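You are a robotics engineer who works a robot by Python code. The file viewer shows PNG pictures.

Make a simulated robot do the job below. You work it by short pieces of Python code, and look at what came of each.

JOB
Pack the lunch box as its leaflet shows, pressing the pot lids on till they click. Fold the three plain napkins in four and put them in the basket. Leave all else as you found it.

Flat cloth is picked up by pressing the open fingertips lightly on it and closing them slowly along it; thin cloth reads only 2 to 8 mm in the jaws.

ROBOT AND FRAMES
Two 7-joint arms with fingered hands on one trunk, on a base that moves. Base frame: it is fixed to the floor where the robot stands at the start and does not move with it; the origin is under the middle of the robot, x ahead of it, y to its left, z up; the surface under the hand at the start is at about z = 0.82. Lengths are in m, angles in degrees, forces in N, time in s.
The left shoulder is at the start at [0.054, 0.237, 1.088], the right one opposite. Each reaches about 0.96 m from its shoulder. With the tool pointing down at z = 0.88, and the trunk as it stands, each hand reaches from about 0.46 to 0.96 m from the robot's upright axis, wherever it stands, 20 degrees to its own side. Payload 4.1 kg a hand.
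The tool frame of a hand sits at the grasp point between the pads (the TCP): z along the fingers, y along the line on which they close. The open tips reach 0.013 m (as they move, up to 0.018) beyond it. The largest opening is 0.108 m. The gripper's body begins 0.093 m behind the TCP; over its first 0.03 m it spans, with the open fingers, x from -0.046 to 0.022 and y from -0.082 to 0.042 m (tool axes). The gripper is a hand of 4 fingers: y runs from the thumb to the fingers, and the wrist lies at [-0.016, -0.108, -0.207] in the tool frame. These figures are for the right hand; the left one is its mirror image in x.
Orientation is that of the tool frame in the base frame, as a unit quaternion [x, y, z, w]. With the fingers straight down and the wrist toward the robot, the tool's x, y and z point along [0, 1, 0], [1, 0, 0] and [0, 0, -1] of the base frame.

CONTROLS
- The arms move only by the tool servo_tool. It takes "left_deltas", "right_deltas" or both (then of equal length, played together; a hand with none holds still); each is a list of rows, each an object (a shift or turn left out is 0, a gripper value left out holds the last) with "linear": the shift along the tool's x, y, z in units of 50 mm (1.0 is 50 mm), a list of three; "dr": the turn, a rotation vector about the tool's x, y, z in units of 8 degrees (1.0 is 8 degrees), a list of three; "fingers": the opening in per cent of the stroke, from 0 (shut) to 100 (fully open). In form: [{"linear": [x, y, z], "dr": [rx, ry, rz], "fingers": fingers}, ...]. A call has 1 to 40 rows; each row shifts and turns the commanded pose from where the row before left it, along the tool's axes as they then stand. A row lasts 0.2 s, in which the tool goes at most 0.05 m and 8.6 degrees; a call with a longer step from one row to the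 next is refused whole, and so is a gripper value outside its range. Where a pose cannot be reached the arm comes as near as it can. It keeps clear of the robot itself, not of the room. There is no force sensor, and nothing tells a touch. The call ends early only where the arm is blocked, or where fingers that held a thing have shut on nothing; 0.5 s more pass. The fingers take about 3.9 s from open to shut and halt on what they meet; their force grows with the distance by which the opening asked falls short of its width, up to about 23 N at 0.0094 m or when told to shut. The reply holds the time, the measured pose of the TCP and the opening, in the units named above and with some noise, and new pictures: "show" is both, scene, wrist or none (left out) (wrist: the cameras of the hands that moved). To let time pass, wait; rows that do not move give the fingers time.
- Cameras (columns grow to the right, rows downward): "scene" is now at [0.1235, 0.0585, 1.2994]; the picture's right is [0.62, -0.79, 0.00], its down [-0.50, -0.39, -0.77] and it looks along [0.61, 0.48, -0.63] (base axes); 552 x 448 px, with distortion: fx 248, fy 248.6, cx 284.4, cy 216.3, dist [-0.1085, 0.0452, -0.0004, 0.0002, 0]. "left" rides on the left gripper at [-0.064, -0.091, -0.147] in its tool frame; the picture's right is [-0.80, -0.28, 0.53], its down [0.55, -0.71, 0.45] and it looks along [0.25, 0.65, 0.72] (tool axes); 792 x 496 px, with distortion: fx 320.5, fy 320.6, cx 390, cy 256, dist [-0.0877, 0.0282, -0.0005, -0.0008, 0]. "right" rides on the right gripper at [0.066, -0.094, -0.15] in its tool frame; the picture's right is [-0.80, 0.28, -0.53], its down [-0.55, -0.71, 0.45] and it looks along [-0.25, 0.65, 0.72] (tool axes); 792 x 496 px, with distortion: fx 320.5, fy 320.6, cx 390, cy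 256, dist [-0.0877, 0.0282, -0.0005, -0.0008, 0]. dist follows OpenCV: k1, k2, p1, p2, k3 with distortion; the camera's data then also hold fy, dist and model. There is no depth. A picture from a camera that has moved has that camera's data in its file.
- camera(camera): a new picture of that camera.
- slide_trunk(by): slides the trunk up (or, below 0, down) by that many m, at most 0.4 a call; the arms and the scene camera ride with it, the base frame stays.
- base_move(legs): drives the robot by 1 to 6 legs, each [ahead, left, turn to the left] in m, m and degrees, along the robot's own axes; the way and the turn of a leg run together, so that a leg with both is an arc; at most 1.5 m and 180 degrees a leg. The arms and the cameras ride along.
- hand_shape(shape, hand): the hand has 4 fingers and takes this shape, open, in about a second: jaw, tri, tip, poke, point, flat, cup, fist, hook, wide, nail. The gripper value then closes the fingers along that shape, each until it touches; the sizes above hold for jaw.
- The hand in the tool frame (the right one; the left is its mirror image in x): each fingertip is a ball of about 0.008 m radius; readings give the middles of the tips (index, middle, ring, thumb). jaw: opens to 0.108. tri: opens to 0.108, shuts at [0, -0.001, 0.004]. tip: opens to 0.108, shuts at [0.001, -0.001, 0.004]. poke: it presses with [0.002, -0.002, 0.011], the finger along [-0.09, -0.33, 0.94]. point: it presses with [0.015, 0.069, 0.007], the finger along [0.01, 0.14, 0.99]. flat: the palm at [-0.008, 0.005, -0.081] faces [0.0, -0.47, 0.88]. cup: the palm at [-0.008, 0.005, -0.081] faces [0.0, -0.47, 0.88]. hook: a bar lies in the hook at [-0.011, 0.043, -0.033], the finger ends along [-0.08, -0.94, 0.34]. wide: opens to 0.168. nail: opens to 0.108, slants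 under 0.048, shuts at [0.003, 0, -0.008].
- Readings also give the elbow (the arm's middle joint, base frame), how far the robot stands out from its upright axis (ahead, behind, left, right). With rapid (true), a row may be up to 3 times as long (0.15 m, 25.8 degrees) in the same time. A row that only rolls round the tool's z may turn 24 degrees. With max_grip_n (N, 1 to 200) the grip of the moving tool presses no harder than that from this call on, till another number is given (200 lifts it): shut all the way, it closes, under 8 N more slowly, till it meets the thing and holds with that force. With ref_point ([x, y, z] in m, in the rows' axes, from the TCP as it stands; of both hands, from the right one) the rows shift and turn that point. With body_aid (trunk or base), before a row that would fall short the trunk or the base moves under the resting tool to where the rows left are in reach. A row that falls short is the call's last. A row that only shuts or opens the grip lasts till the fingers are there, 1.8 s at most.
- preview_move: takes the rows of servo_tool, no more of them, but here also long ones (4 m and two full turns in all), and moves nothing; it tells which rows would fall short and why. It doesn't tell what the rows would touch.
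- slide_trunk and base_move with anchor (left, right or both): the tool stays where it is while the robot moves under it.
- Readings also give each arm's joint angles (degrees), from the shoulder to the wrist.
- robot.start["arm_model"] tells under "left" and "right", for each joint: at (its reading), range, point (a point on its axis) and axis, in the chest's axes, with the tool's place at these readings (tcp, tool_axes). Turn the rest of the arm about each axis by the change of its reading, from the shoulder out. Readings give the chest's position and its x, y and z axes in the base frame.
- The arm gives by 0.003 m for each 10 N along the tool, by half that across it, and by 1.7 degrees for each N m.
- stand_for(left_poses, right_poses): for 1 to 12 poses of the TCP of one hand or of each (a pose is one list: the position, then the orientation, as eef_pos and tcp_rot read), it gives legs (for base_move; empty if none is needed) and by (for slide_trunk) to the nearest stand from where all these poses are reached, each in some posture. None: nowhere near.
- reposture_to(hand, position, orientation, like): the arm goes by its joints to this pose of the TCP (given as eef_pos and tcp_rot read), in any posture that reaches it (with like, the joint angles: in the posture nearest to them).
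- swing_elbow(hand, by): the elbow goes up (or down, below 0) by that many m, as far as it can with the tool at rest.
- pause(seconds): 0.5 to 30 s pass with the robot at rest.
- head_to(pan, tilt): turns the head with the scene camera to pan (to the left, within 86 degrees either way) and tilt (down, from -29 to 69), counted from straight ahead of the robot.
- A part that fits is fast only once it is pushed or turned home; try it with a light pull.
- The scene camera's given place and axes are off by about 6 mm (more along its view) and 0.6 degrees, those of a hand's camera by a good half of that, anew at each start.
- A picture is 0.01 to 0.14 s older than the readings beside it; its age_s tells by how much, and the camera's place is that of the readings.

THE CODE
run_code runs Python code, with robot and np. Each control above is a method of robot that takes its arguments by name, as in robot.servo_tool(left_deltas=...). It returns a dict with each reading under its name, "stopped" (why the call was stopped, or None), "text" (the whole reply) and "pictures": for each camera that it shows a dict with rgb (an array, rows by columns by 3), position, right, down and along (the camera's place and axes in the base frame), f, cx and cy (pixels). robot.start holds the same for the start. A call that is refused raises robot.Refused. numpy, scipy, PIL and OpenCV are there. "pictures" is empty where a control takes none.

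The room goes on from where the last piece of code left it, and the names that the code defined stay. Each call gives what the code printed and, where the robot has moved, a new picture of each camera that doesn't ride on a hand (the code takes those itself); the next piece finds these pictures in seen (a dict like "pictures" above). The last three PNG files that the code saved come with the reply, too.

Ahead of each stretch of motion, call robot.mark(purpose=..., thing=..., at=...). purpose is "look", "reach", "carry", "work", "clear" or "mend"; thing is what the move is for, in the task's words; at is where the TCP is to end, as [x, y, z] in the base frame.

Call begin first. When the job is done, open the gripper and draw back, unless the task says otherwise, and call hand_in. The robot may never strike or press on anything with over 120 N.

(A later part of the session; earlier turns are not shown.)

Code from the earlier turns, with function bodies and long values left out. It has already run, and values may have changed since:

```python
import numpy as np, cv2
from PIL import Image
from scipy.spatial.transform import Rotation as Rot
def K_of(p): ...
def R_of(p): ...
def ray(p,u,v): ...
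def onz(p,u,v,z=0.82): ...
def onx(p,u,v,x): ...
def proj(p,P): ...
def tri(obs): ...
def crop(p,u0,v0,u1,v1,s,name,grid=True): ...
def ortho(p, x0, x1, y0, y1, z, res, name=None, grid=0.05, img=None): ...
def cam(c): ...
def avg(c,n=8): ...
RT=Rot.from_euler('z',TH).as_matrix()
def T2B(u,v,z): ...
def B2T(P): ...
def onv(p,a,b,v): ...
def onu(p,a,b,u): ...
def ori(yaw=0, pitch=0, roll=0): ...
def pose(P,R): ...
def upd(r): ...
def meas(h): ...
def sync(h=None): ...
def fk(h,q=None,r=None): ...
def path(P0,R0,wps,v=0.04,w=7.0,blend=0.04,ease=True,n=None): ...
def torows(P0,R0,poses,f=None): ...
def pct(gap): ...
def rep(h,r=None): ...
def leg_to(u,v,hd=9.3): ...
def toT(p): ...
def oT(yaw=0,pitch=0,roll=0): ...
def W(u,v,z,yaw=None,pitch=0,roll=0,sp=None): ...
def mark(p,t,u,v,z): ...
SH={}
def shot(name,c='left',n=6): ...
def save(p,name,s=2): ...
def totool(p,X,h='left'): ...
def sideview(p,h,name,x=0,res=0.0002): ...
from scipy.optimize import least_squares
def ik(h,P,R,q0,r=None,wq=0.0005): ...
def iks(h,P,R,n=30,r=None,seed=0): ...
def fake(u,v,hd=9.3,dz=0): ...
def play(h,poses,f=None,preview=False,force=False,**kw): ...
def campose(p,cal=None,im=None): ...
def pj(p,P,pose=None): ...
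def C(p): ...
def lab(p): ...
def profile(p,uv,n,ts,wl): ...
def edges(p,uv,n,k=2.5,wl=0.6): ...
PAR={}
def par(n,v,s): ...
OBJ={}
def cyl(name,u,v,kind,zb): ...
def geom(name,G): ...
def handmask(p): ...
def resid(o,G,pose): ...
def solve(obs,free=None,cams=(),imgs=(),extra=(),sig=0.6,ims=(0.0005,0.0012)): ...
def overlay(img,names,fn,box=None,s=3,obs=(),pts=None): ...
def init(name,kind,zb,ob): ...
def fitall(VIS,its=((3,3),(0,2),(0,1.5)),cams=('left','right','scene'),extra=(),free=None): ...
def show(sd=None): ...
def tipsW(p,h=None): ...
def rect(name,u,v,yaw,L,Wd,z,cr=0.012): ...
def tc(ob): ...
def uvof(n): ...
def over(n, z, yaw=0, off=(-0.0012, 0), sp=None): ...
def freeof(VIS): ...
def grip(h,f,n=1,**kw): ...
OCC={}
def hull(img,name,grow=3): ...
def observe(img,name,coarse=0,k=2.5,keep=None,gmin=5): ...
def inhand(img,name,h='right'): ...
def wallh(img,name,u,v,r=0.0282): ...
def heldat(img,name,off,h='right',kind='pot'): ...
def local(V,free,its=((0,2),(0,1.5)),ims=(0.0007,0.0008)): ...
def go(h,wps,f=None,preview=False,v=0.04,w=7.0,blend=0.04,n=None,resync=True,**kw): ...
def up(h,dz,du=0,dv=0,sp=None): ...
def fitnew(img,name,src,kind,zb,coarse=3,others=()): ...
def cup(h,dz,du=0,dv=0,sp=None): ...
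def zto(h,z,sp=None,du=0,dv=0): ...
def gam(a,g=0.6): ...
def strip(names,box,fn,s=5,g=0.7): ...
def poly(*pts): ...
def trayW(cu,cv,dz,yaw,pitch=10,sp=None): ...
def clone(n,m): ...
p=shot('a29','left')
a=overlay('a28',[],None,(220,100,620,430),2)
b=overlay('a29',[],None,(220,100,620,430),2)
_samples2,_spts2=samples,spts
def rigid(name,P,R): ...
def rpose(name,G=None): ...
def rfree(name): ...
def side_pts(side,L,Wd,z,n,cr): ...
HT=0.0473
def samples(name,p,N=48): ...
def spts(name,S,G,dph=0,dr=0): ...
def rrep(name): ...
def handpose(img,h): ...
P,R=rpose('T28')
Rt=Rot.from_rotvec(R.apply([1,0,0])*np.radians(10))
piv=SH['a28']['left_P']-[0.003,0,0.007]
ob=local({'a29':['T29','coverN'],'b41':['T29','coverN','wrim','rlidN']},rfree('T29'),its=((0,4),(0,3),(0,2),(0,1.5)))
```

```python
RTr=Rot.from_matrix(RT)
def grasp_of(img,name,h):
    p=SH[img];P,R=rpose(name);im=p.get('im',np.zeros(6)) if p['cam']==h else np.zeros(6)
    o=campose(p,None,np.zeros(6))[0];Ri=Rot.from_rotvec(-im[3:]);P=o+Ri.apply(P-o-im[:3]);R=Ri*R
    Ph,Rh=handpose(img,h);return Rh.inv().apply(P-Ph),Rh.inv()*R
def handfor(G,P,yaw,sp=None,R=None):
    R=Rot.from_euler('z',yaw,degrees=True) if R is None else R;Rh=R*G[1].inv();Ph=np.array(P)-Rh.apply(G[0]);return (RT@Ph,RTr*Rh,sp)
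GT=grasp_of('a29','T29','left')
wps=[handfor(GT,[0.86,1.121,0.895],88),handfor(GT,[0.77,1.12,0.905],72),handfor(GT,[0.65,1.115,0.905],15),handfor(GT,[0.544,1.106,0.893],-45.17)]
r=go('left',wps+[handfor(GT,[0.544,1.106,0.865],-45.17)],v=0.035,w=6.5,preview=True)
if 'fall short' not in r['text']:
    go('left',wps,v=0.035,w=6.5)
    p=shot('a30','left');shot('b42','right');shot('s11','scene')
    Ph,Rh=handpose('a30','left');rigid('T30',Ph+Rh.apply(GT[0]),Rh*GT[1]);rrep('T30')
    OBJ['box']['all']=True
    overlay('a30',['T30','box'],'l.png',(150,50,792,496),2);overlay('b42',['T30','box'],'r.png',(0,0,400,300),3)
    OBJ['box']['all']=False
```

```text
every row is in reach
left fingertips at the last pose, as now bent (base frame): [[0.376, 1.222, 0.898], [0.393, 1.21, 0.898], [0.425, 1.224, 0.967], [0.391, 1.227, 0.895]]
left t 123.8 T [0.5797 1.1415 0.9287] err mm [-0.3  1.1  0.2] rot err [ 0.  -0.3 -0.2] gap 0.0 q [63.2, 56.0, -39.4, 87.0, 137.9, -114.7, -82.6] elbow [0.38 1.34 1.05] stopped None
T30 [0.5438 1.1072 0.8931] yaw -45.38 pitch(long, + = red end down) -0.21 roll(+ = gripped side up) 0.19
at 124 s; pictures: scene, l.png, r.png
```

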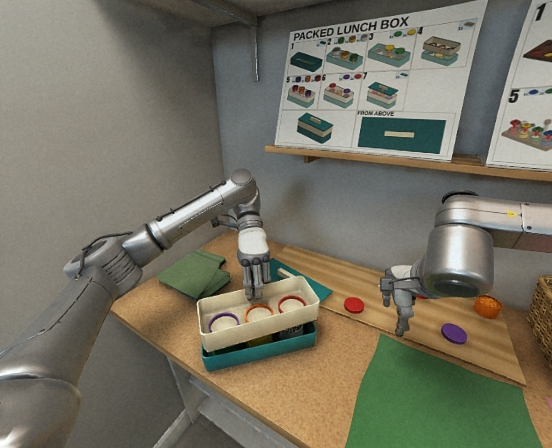

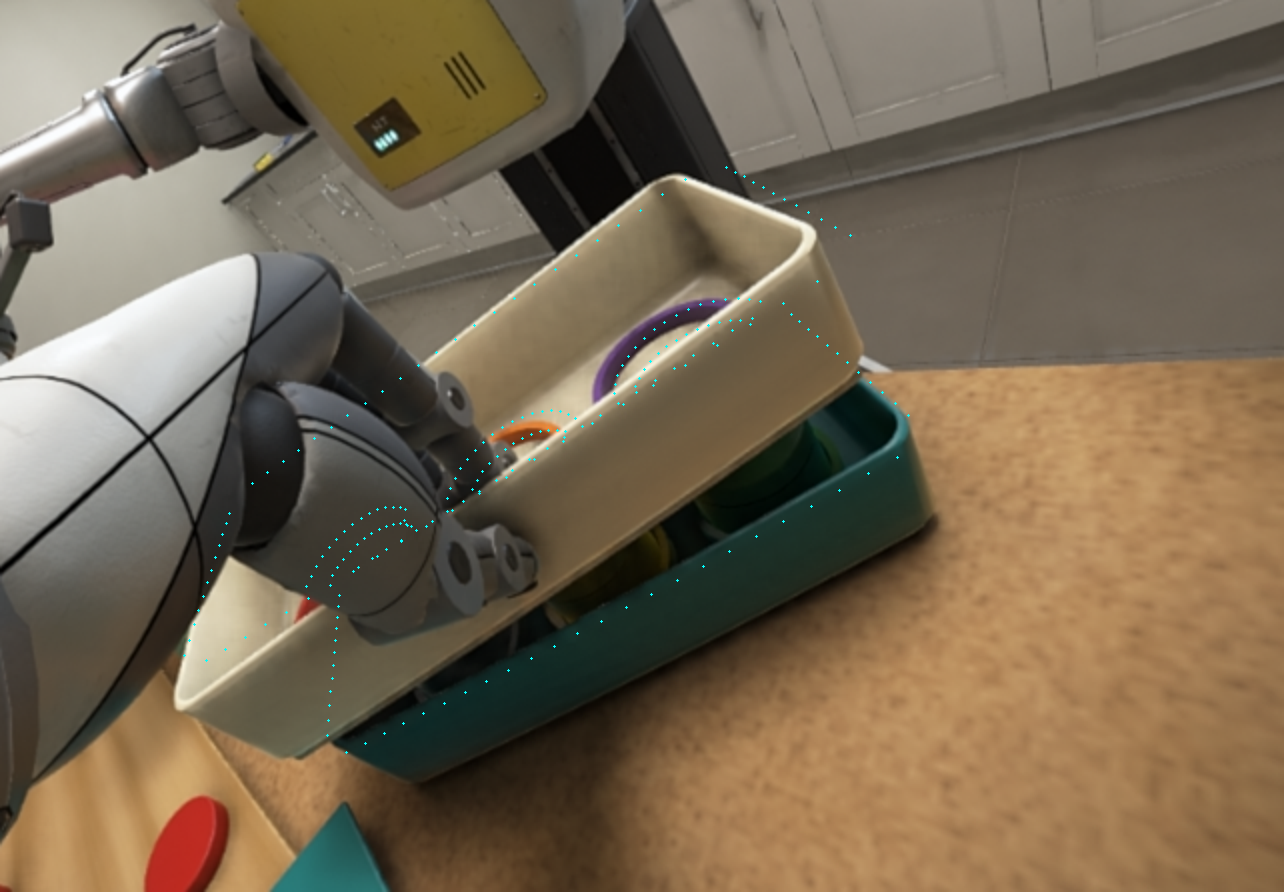

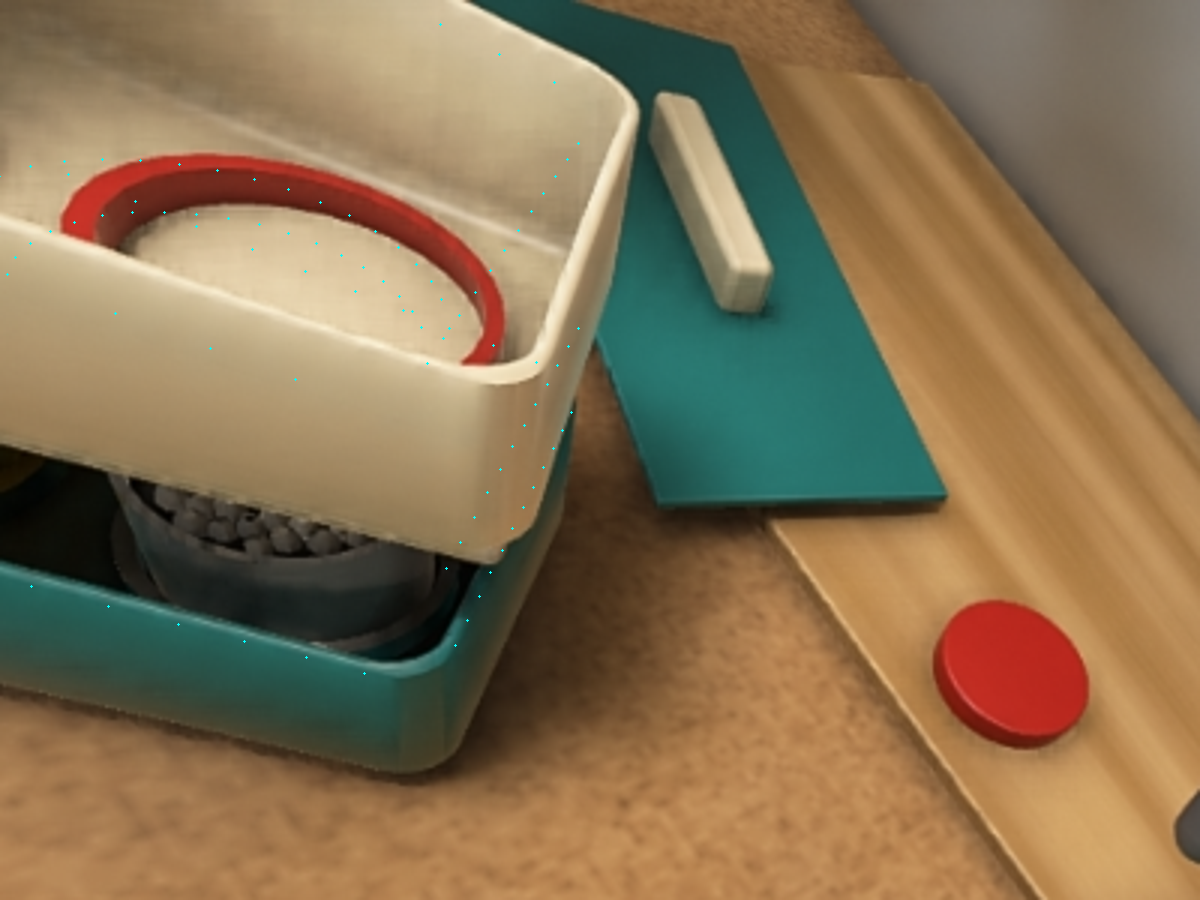

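```python
def score(img,name):
    p=SH[img];S=samples(name,p);uv=pj(p,spts(name,S,PAR));t=pj(p,spts(name,S,PAR,0.01))-uv
    n=np.stack([t[:,1],-t[:,0]],1);n/=np.linalg.norm(n,axis=1)[:,None];H,Wd=p['rgb'].shape[:2]
    ok=(uv[:,0]>5)&(uv[:,0]<Wd-6)&(uv[:,1]>5)&(uv[:,1]<H-6);ok[ok]&=handmask(p)[uv[ok,1].astype(int),uv[ok,0].astype(int)]==0
    pr=profile(p,uv[ok],n[ok],np.array([-2.5,2.5]),0.7);return np.sqrt(np.linalg.norm(pr[:,0]-pr[:,1],axis=1)).mean()
def search(name,P,R,piv,imgs,ry=np.arange(-14,5,0.7),rx=np.arange(-5,8,1.)):
    best=[]
    for b in ry:
        for a in rx:
            Rt=Rot.from_rotvec(R.apply([a,b,0])*np.pi/180);rigid(name,Rt.apply(P-piv)+piv,Rt*R);best.append((sum(score(i,name) for i in imgs),a,b))
    s,a,b=max(best);print(s,a,b);Rt=Rot.from_rotvec(R.apply([a,b,0])*np.pi/180);rigid(name,Rt.apply(P-piv)+piv,Rt*R)
P,R=rpose('T30');search('T30',P,R,SH['a30']['left_P']-[0,0,0.007],['a30','b42','s11'])
OCC['a30']=OCC['a28'];OCC['s11']=[poly((238,225),(272,225),(272,303),(240,303))]
# box as a rigid model too (same outline), seen from its near sides
rigid('B',[0.544,1.106,0.8673-HT],Rot.from_euler('z',-45.17,degrees=True));OBJ['B']['model']='box'
def hull(img,name,grow=3):
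    p=SH[img]
    if OBJ[name]['kind']=='rigid':
        P,R=rpose(name);Q=np.array([[a*.125,b*.05,z] for a in np.linspace(-1,1,9) for b in(-1,1) for z in((-0.006,HT) if OBJ[name]['model']!='cover' else(-0.003,0.003))]);uv=pj(p,P+R.apply(Q))
        return cv2.convexHull(np.clip(uv,-3000,3000).astype('f4'))
    u,v,zb,zt,rb,rt,ri=geom(name,PAR);ph=np.linspace(0,6.283,40)
    P=np.r_[np.c_[u+rt*np.cos(ph),v+rt*np.sin(ph),np.full(40,zt)],np.c_[u+rb*np.cos(ph),v+rb*np.sin(ph),np.full(40,zb)]]
    return cv2.convexHull(pj(p,P).astype('f4'))
OCC['a30']=OCC['a28']+['T30'];OCC['b42']=['T30'];OCC['s11']+=['T30']
ob=local({'a30':['T30','B'],'b42':['T30','B','rlidN'],'s11':['T30','B']},rfree('T30'),its=((0,4),(0,3),(0,2),(0,1.5)),ims=(0.001,0.0015));rrep('T30')
overlay('a30',['T30','B'],'l.png',(200,100,650,460),3,ob);overlay('b42',['T30','B'],'r.png',(0,0,300,280),4,ob);overlay('s11',['T30','B'],'c.png',(185,265,335,380),8,ob)
```

```text
11.222433 -2.0 -4.900000000000009
a30 [ 1.3  1.4 -1. ] [ 0.03 -0.03 -0.01] [('T30', 30, 0.5), ('B', 12, 0.25)]
b42 [ 0.1 -0.2 -0.1] [ 0.01 -0.05  0.01] [('T30', 10, 0.71), ('B', 26, 0.24), ('rlidN', 47, 0.08)]
s11 [-1.4  0.6  1.1] [0.06 0.02 0.07] [('T30', 172, 0.37), ('B', 26, 0.16)]
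{'T30.u': (0.5467, 0.0003), 'T30.v': (1.1067, 0.0004), 'T30.z': (0.8946, 0.0003), 'T30.rx': (0.0282, 0.0039), 'T30.ry': (-0.0334, 0.0029), 'T30.rz': (0.0027, 0.0041)}
T30 [0.5467 1.1067 0.8946] yaw -45.38 pitch(long, + = red end down) -5.31 roll(+ = gripped side up) 0.69
at 124 s; pictures: l.png, r.png, c.png
```

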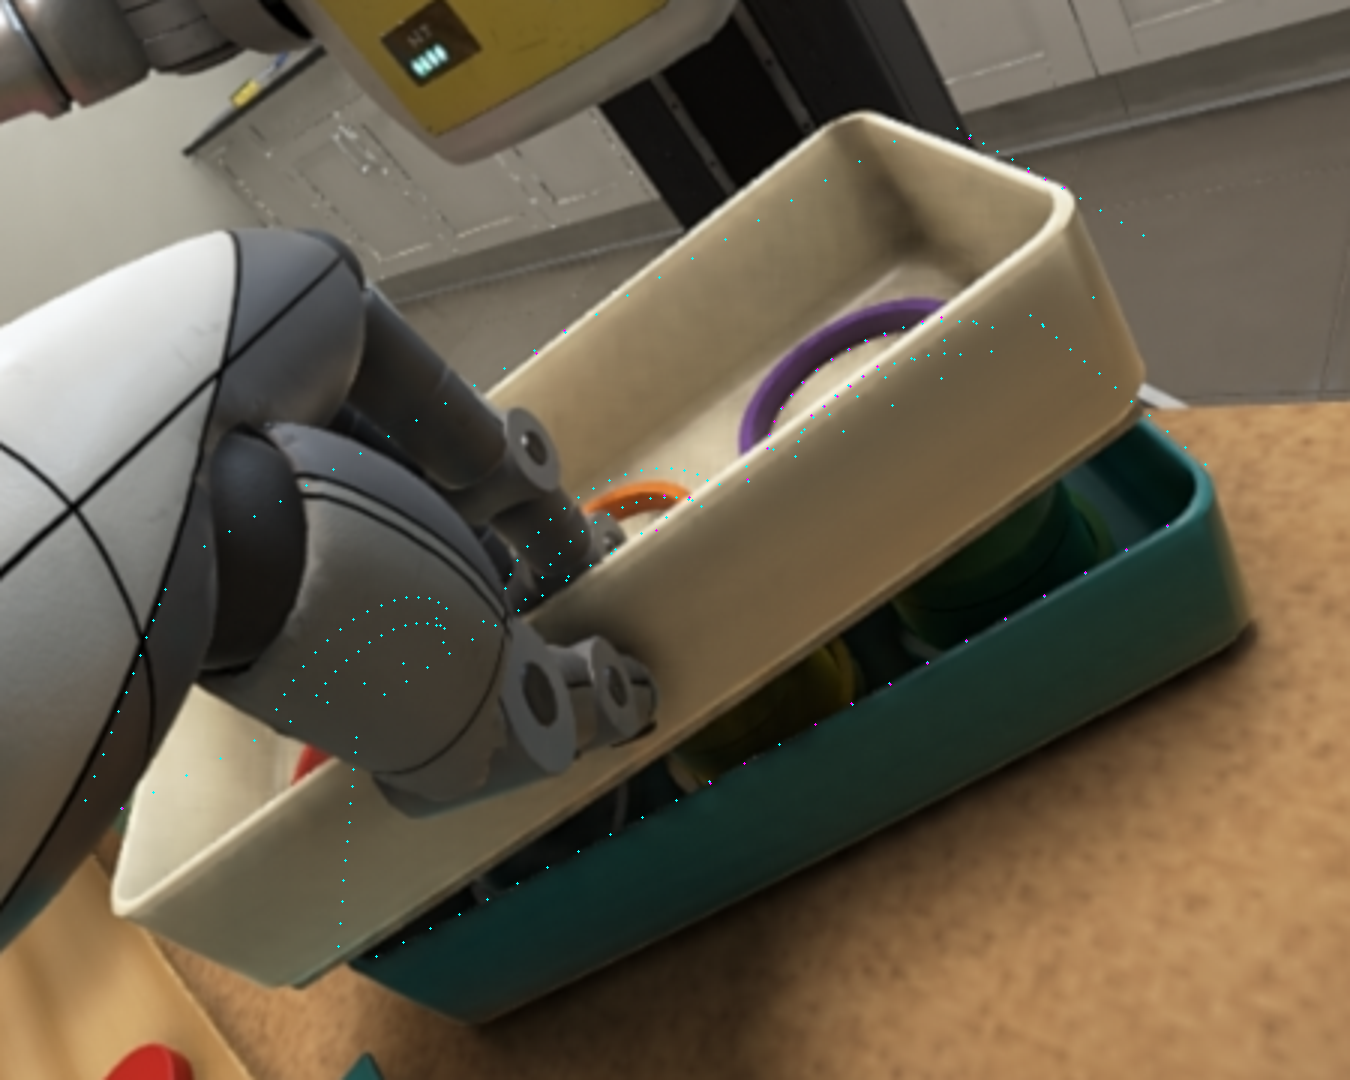

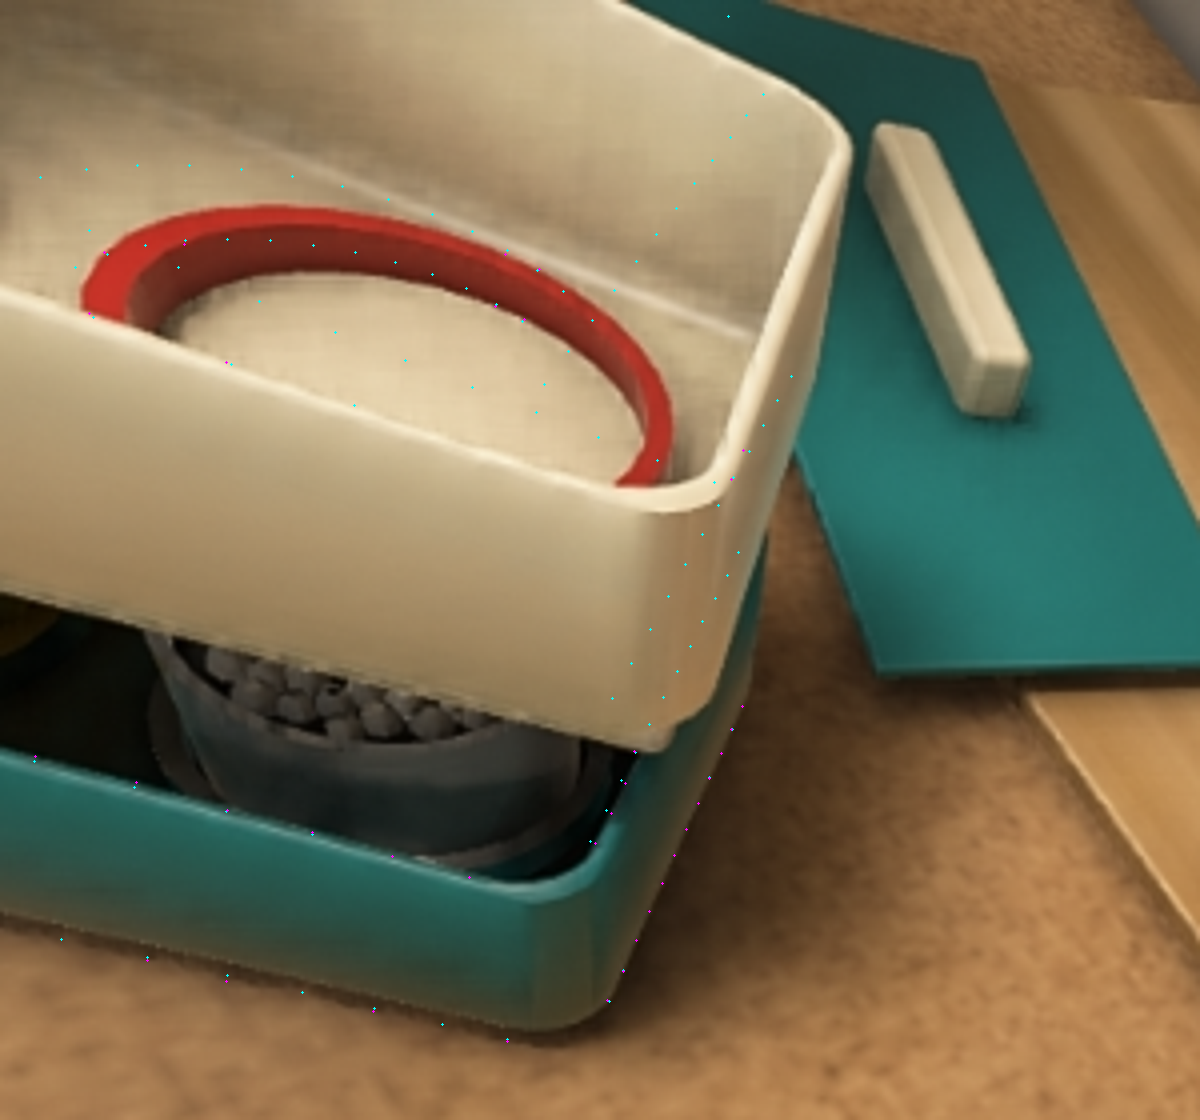

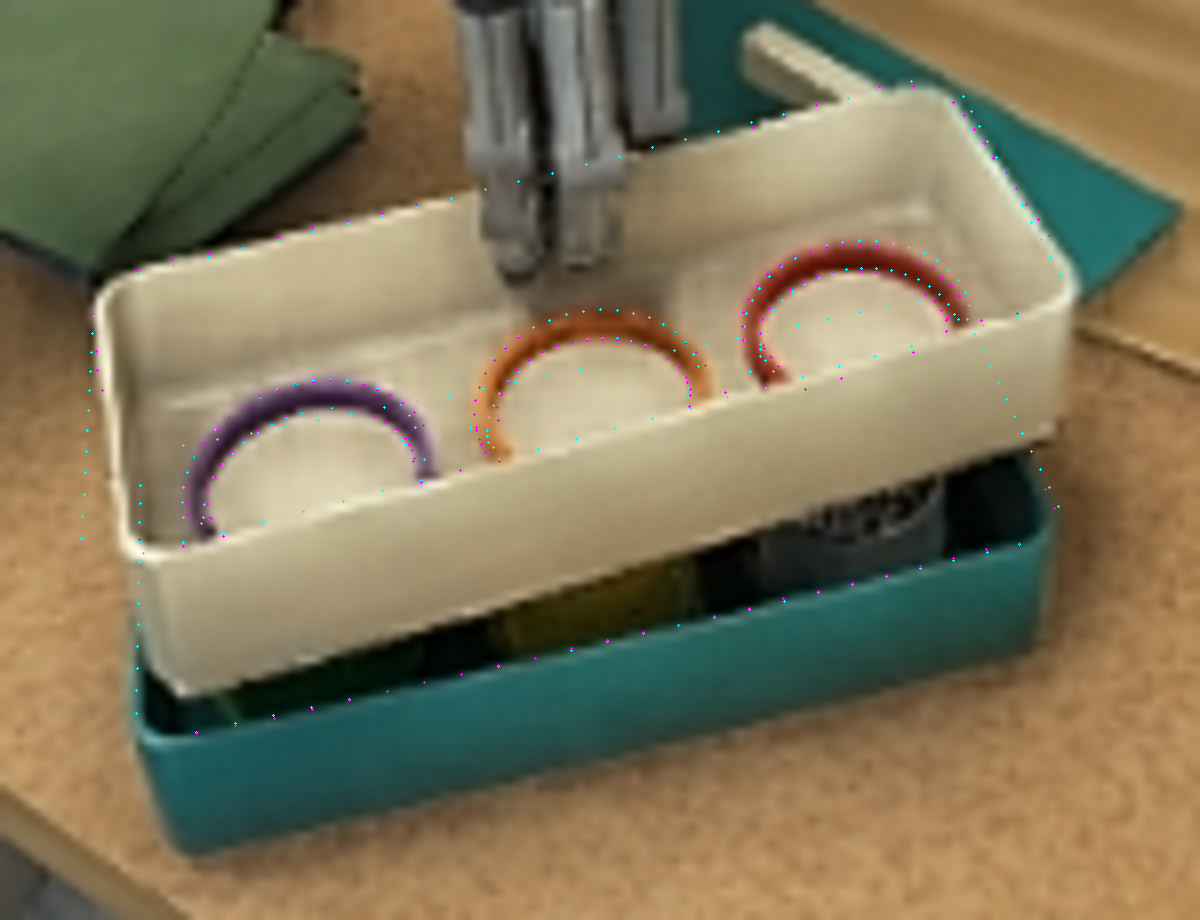

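```python
def cornerfit(name,cs,z=HT,ins=0.003):
    def f(x):
        G=dict(PAR);G.update(zip(rfree(name),x));P,R=rpose(name,G)
        return np.concatenate([(pj(SH[i],P+R.apply([a*(0.125-ins),b*(0.05-ins),z]))[0]-[u,v])*(2 if i[0]=='s' else 1) for i,a,b,u,v in cs])
    s=least_squares(f,[PAR[k] for k in rfree(name)],x_scale=0.01);PAR.update(zip(rfree(name),s.x));print(s.fun.round(1));P,R=rpose(name);m=OBJ[name]['model'];rigid(name,P,R);OBJ[name]['model']=m;rrep(name)
for i in('a30','b42','s11'): SH[i]['im']=np.zeros(6)
cornerfit('T30',[('a30',-1,-1,487,137),('a30',-1,1,557,166.5),('a30',1,1,237.5,403),('b42',1,1,212,35),('b42',1,-1,175,126.5),('s11',-1,1,197,301),('s11',-1,-1,201.5,334),('s11',1,1,302,275.5),('s11',1,-1,319,302)])
ob=local({'a30':['T30','B'],'b42':['T30','B','rlidN'],'s11':['T30','B']},rfree('T30'),its=((0,4),(0,3),(0,2),(0,1.5)),ims=(0.001,0.0015));rrep('T30')
overlay('a30',['T30','B'],'l.png',(200,100,650,460),3,ob);overlay('b42',['T30','B'],'r.png',(0,0,300,280),3,ob);overlay('s11',['T30','B'],'c.png',(185,265,335,380),6,ob)
```

```text
[-5.6 -1.1  1.9  2.5 -2.   3.1 -2.3 -2.9 -3.5  3.3  1.3 -1.2 -0.5  0.5
 -0.5  0.6  2.6 -1.7]
T30 [0.5489 1.1023 0.8943] yaw -39.49 pitch(long, + = red end down) 0.68 roll(+ = gripped side up) -0.49
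a30 [ 1.4  1.3 -0.5] [ 0.05 -0.09  0.  ] [('T30', 70, 0.15), ('B', 13, 0.26)]
b42 [-0.  -0.   0.2] [-0.05 -0.05  0.03] [('T30', 46, 0.16), ('B', 22, 0.23), ('rlidN', 47, 0.08)]
s11 [0.4 0.2 0.1] [ 0.01 -0.01 -0.02] [('T30', 178, 0.12), ('B', 26, 0.2)]
{'T30.u': (0.5515, 0.0002), 'T30.v': (1.1053, 0.0003), 'T30.z': (0.8925, 0.0003), 'T30.rx': (0.0078, 0.0025), 'T30.ry': (-0.0077, 0.0019), 'T30.rz': (0.0034, 0.0026)}
T30 [0.5515 1.1053 0.8925] yaw -39.29 pitch(long, + = red end down) 0.62 roll(+ = gripped side up) 0.13
at 124 s; pictures: l.png, r.png, c.png
```

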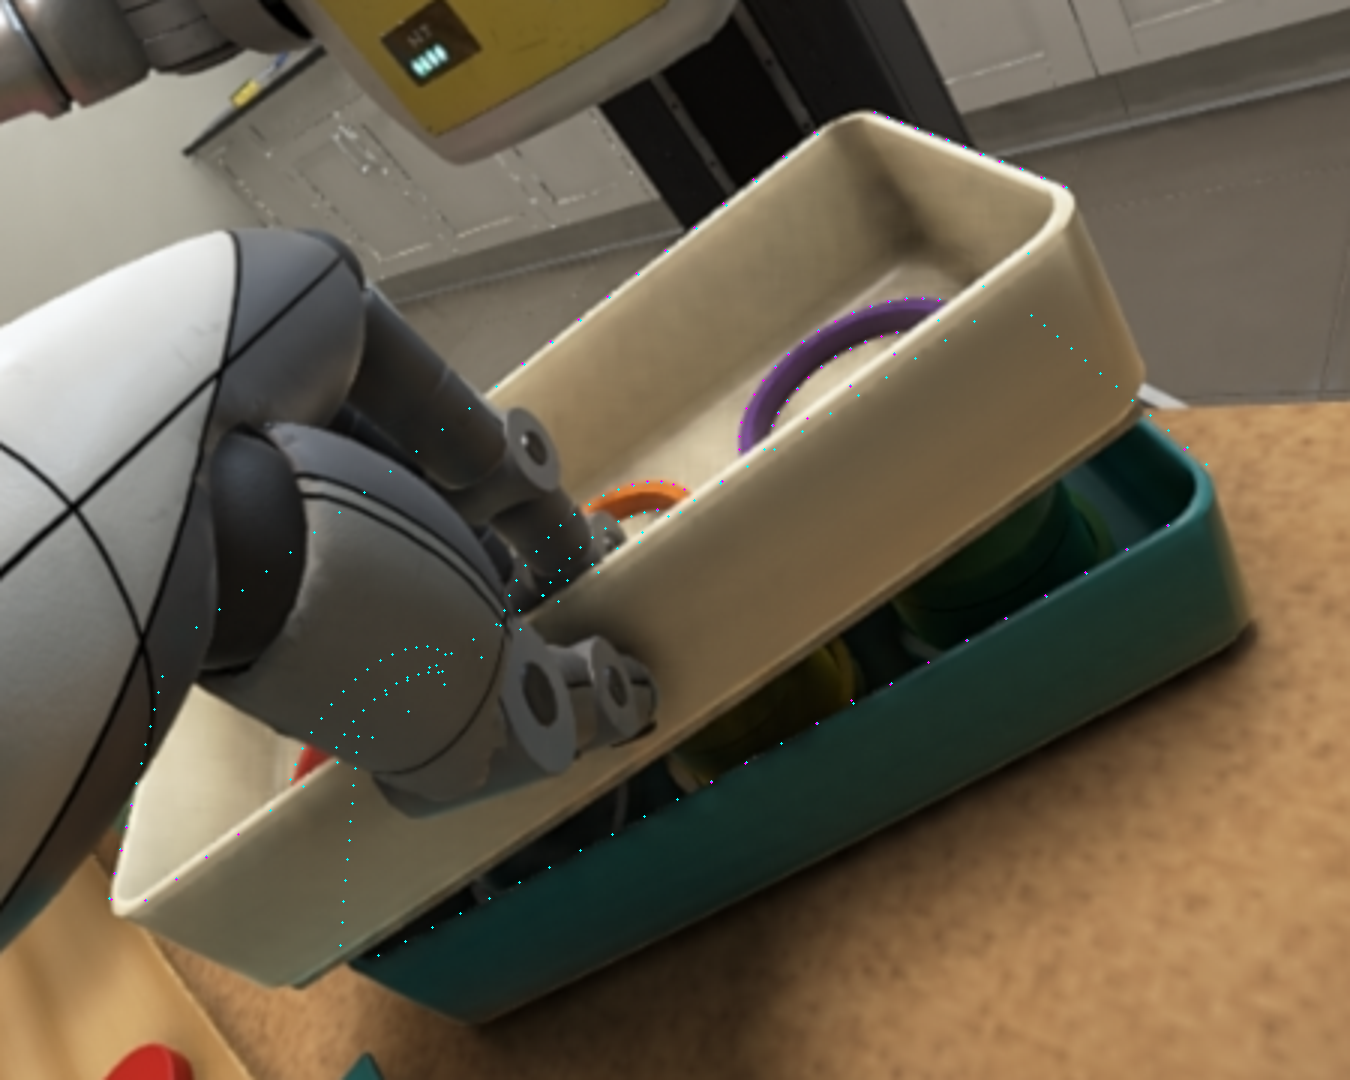

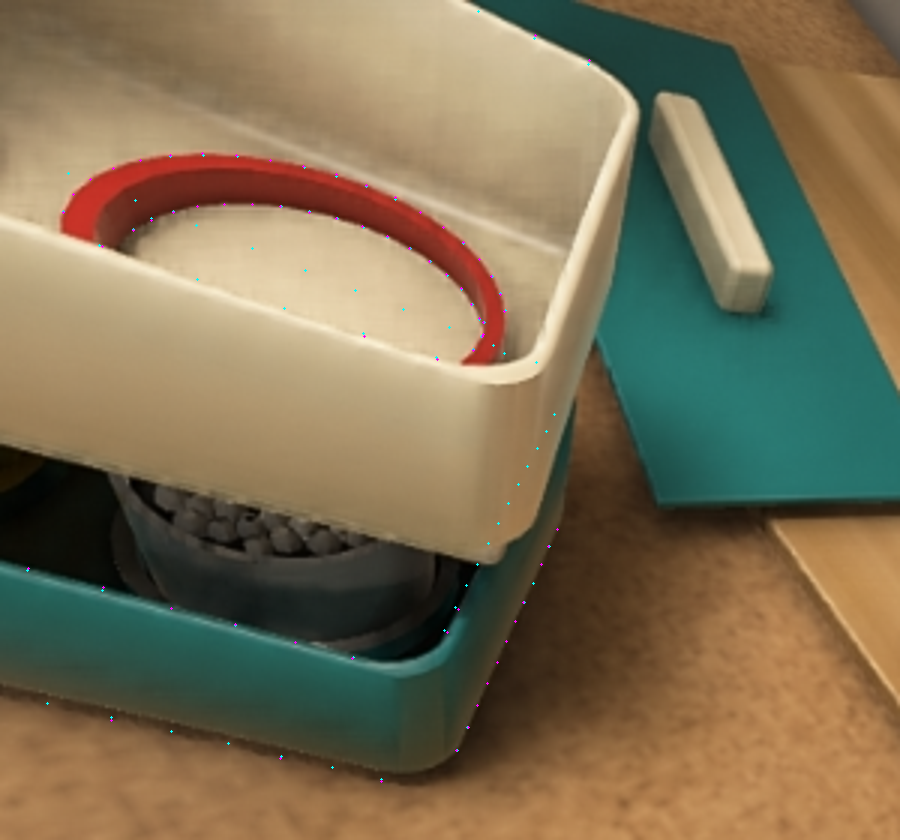

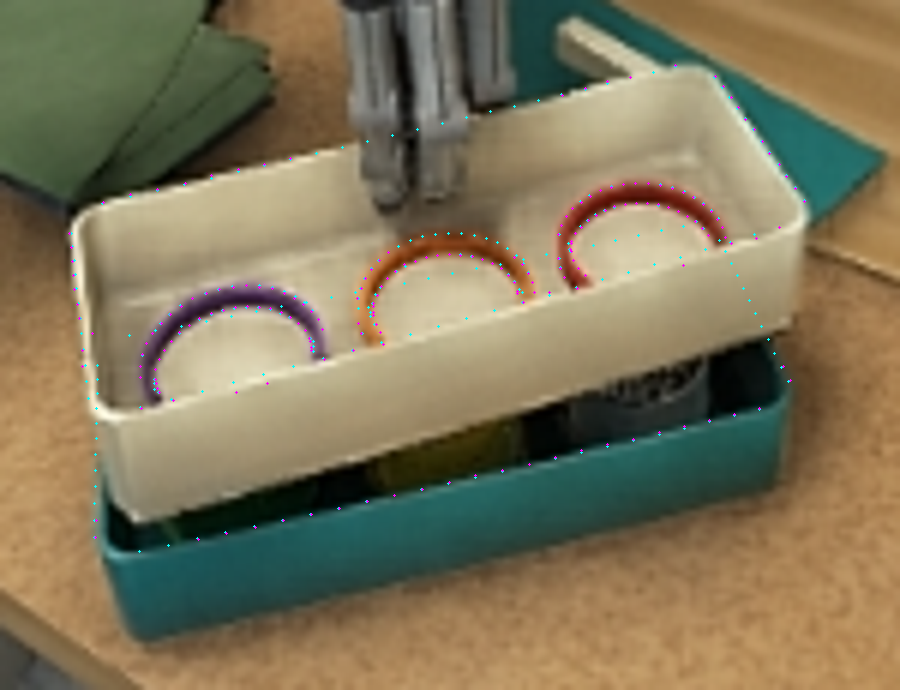

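```python
def relmove(img,name,h,P,yaw,sp=None):
    P0,R0=rpose(name);Ph,Rh=handpose(img,h);D=Rot.from_euler('z',yaw,degrees=True)*R0.inv()
    return (RT@(np.array(P)+D.apply(Ph-P0)),RTr*D*Rh,sp)
BOX=np.array([0.544,1.1058]);BYAW=-45.17
def predict(img0,name0,img1,name1,h):
    P0,R0=rpose(name0);Ph,Rh=handpose(img0,h);Pk,Rk=handpose(img1,h);D=Rk*Rh.inv();m=OBJ[name0]['model'];rigid(name1,Pk+D.apply(P0-Ph),D*R0);OBJ[name1]['model']=m
go('left',[relmove('a30','T30','left',[*BOX,0.884],BYAW),relmove('a30','T30','left',[*BOX,0.8775],BYAW)],v=0.005,w=2.0,blend=0.003)
shot('a31','left');shot('b43','right');shot('s12','scene');predict('a30','T30','a31','T31','left')
OCC['a31']=OCC['a28']+['T31'];OCC['b43']=['T31'];OCC['s12']=[poly((238,225),(272,225),(272,308),(240,308)),'T31']
ob=local({'a31':['T31','B'],'b43':['T31','B','rlidN','coverN'],'s12':['T31','B']},rfree('T31'),its=((0,4),(0,3),(0,2),(0,1.5)),ims=(0.001,0.0015));rrep('T31')
overlay('a31',['T31','B'],'l.png',(200,100,650,460),3,ob);overlay('b43',['T31','B'],'r.png',(0,0,300,280),3,ob);overlay('s12',['T31','B'],'c.png',(185,265,335,380),6,ob)
```

```text
left t 125.5 T [0.5757 1.1396 0.9138] err mm [0.2 0.3 0.2] rot err [-0.1  0.1  0.2] gap 0.0 q [68.0, 57.7, -50.6, 86.7, 140.2, -112.8, -92.0] elbow [0.39 1.34 1.07] stopped None
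a31 [0.2 0.7 0.2] [-0.02  0.    0.01] [('T31', 54, 0.45)]
b43 [-0.8 -0.5 -0.1] [-0.   -0.08  0.04] [('T31', 13, 0.96), ('B', 15, 0.36), ('rlidN', 48, 0.1), ('coverN', 52, 0.17)]
s12 [ 1.5 -1.2  0.1] [-0.06 -0.1  -0.07] [('T31', 194, 0.14), ('B', 7, 0.56)]
{'T31.u': (0.5422, 0.0005), 'T31.v': (1.1093, 0.0006), 'T31.z': (0.8788, 0.0006), 'T31.rx': (0.021, 0.0029), 'T31.ry': (0.0043, 0.0026), 'T31.rz': (-0.1102, 0.0031)}
T31 [0.5422 1.1093 0.8788] yaw -51.29 pitch(long, + = red end down) 1.03 roll(+ = gripped side up) 0.48
at 126 s; pictures: scene, l.png, r.png, c.png
```

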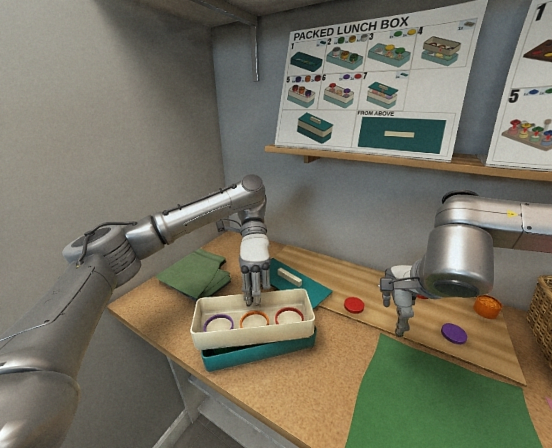

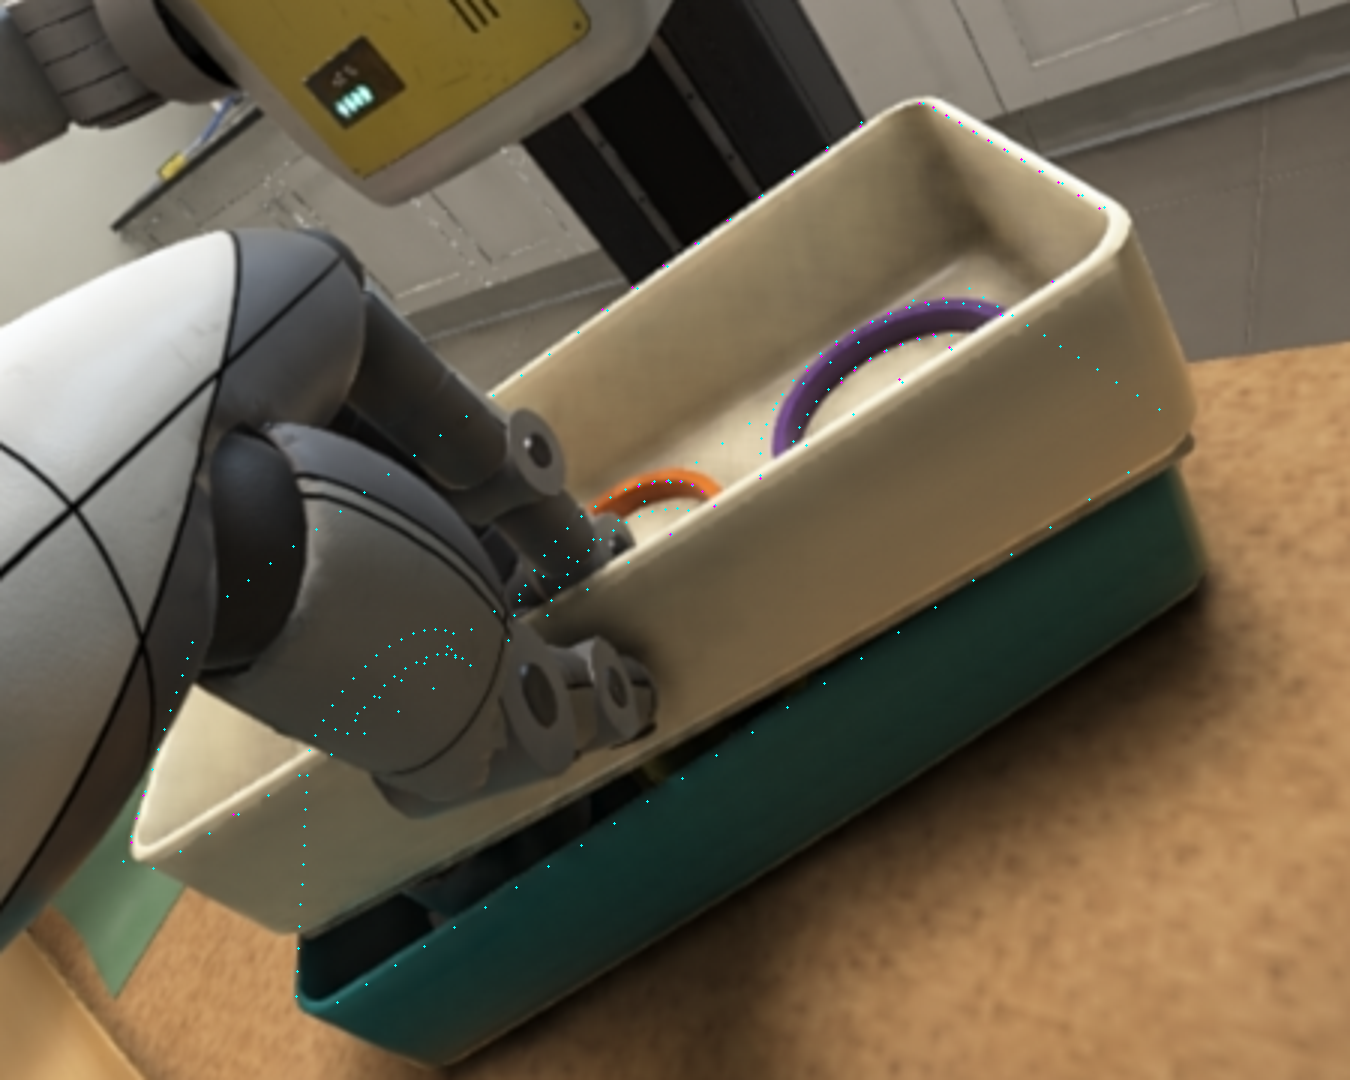

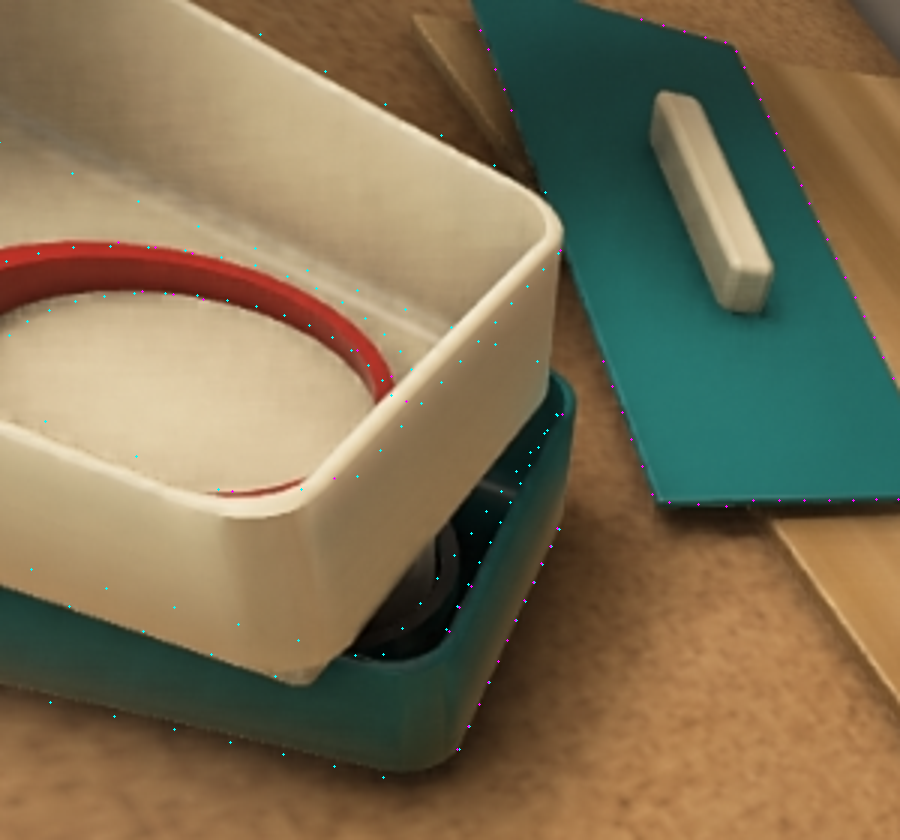

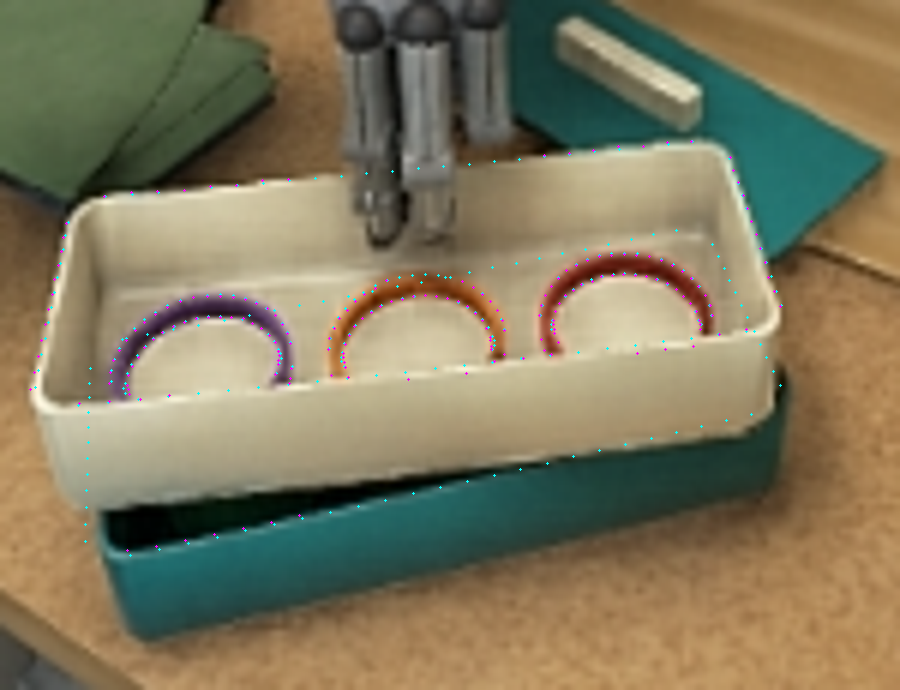

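```python
def traylook(k,prev,co=(4,3,2,1.5),yaws=np.arange(-8,8.1,0.7)):
    a,b,s,T=f'a{k}',f'bt{k}',f'st{k}',f'T{k}'
    shot(a,'left');shot(b,'right');shot(s,'scene');predict(f'a{prev}',f'T{prev}',a,T,'left')
    P,R=rpose(T);piv=SH[a]['left_P'];best=[]
    for y in yaws:
        Rt=Rot.from_euler('z',y,degrees=True);rigid(T,Rt.apply(P-piv)+piv,Rt*R);best.append((sum(score(i,T) for i in(a,b,s)),y))
    y=max(best)[1];Rt=Rot.from_euler('z',y,degrees=True);rigid(T,Rt.apply(P-piv)+piv,Rt*R)
    OCC[a]=OCC['a28']+[T];OCC[b]=[T];OCC[s]=[poly((238,225),(272,225),(272,310),(240,310)),T]
    SH[a]['im']=SH['a30']['im'].copy()
    ob=local({a:[T,'B'],b:[T,'B','rlidN','coverN'],s:[T,'B']},rfree(T),its=[(0,c) for c in co],ims=(0.001,0.0015));rrep(T)
    P,R=grasp_of(a,T,'left');print('in hand',P.round(4),np.degrees((GT[1].inv()*R).as_rotvec()).round(1))
    overlay(a,[T,'B'],'l.png',(200,100,650,460),2,ob);overlay(b,[T,'B'],'r.png',(0,0,300,280),3,ob);overlay(s,[T,'B'],'c.png',(185,265,335,380),6,ob)
r=upd(robot.pause(seconds=1.0));print(r['left_fingertips'])
traylook(32,31)
```

```text
[[-0.0103, 0.0033, 0.0039], [0.0099, 0.004, 0.0043], [0.0267, -0.0039, -0.0711], [-0.0004, -0.0096, 0.0027]]
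a32 [0.2 0.7 0.6] [ 0.   -0.03 -0.01] [('T32', 80, 0.2), ('B', 2, 0.11)]
bt32 [-0.5 -0.3  0.3] [ 0.01 -0.04  0.02] [('T32', 48, 0.13), ('B', 18, 0.49), ('rlidN', 48, 0.08), ('coverN', 54, 0.18)]
st32 [ 0.2 -0.1  0.4] [-0.01 -0.03  0.01] [('T32', 182, 0.12)]
{'T32.u': (0.539, 0.0003), 'T32.v': (1.1097, 0.0004), 'T32.z': (0.8789, 0.0004), 'T32.rx': (-0.0208, 0.0021), 'T32.ry': (-0.0017, 0.0021), 'T32.rz': (0.0139, 0.0024)}
T32 [0.539  1.1097 0.8789] yaw -51.61 pitch(long, + = red end down) 0.06 roll(+ = gripped side up) -0.06
in hand [0.0002 0.0355 0.0477] [-0.2  0.9 -0.4]
at 127 s; pictures: scene, l.png, r.png, c.png
```

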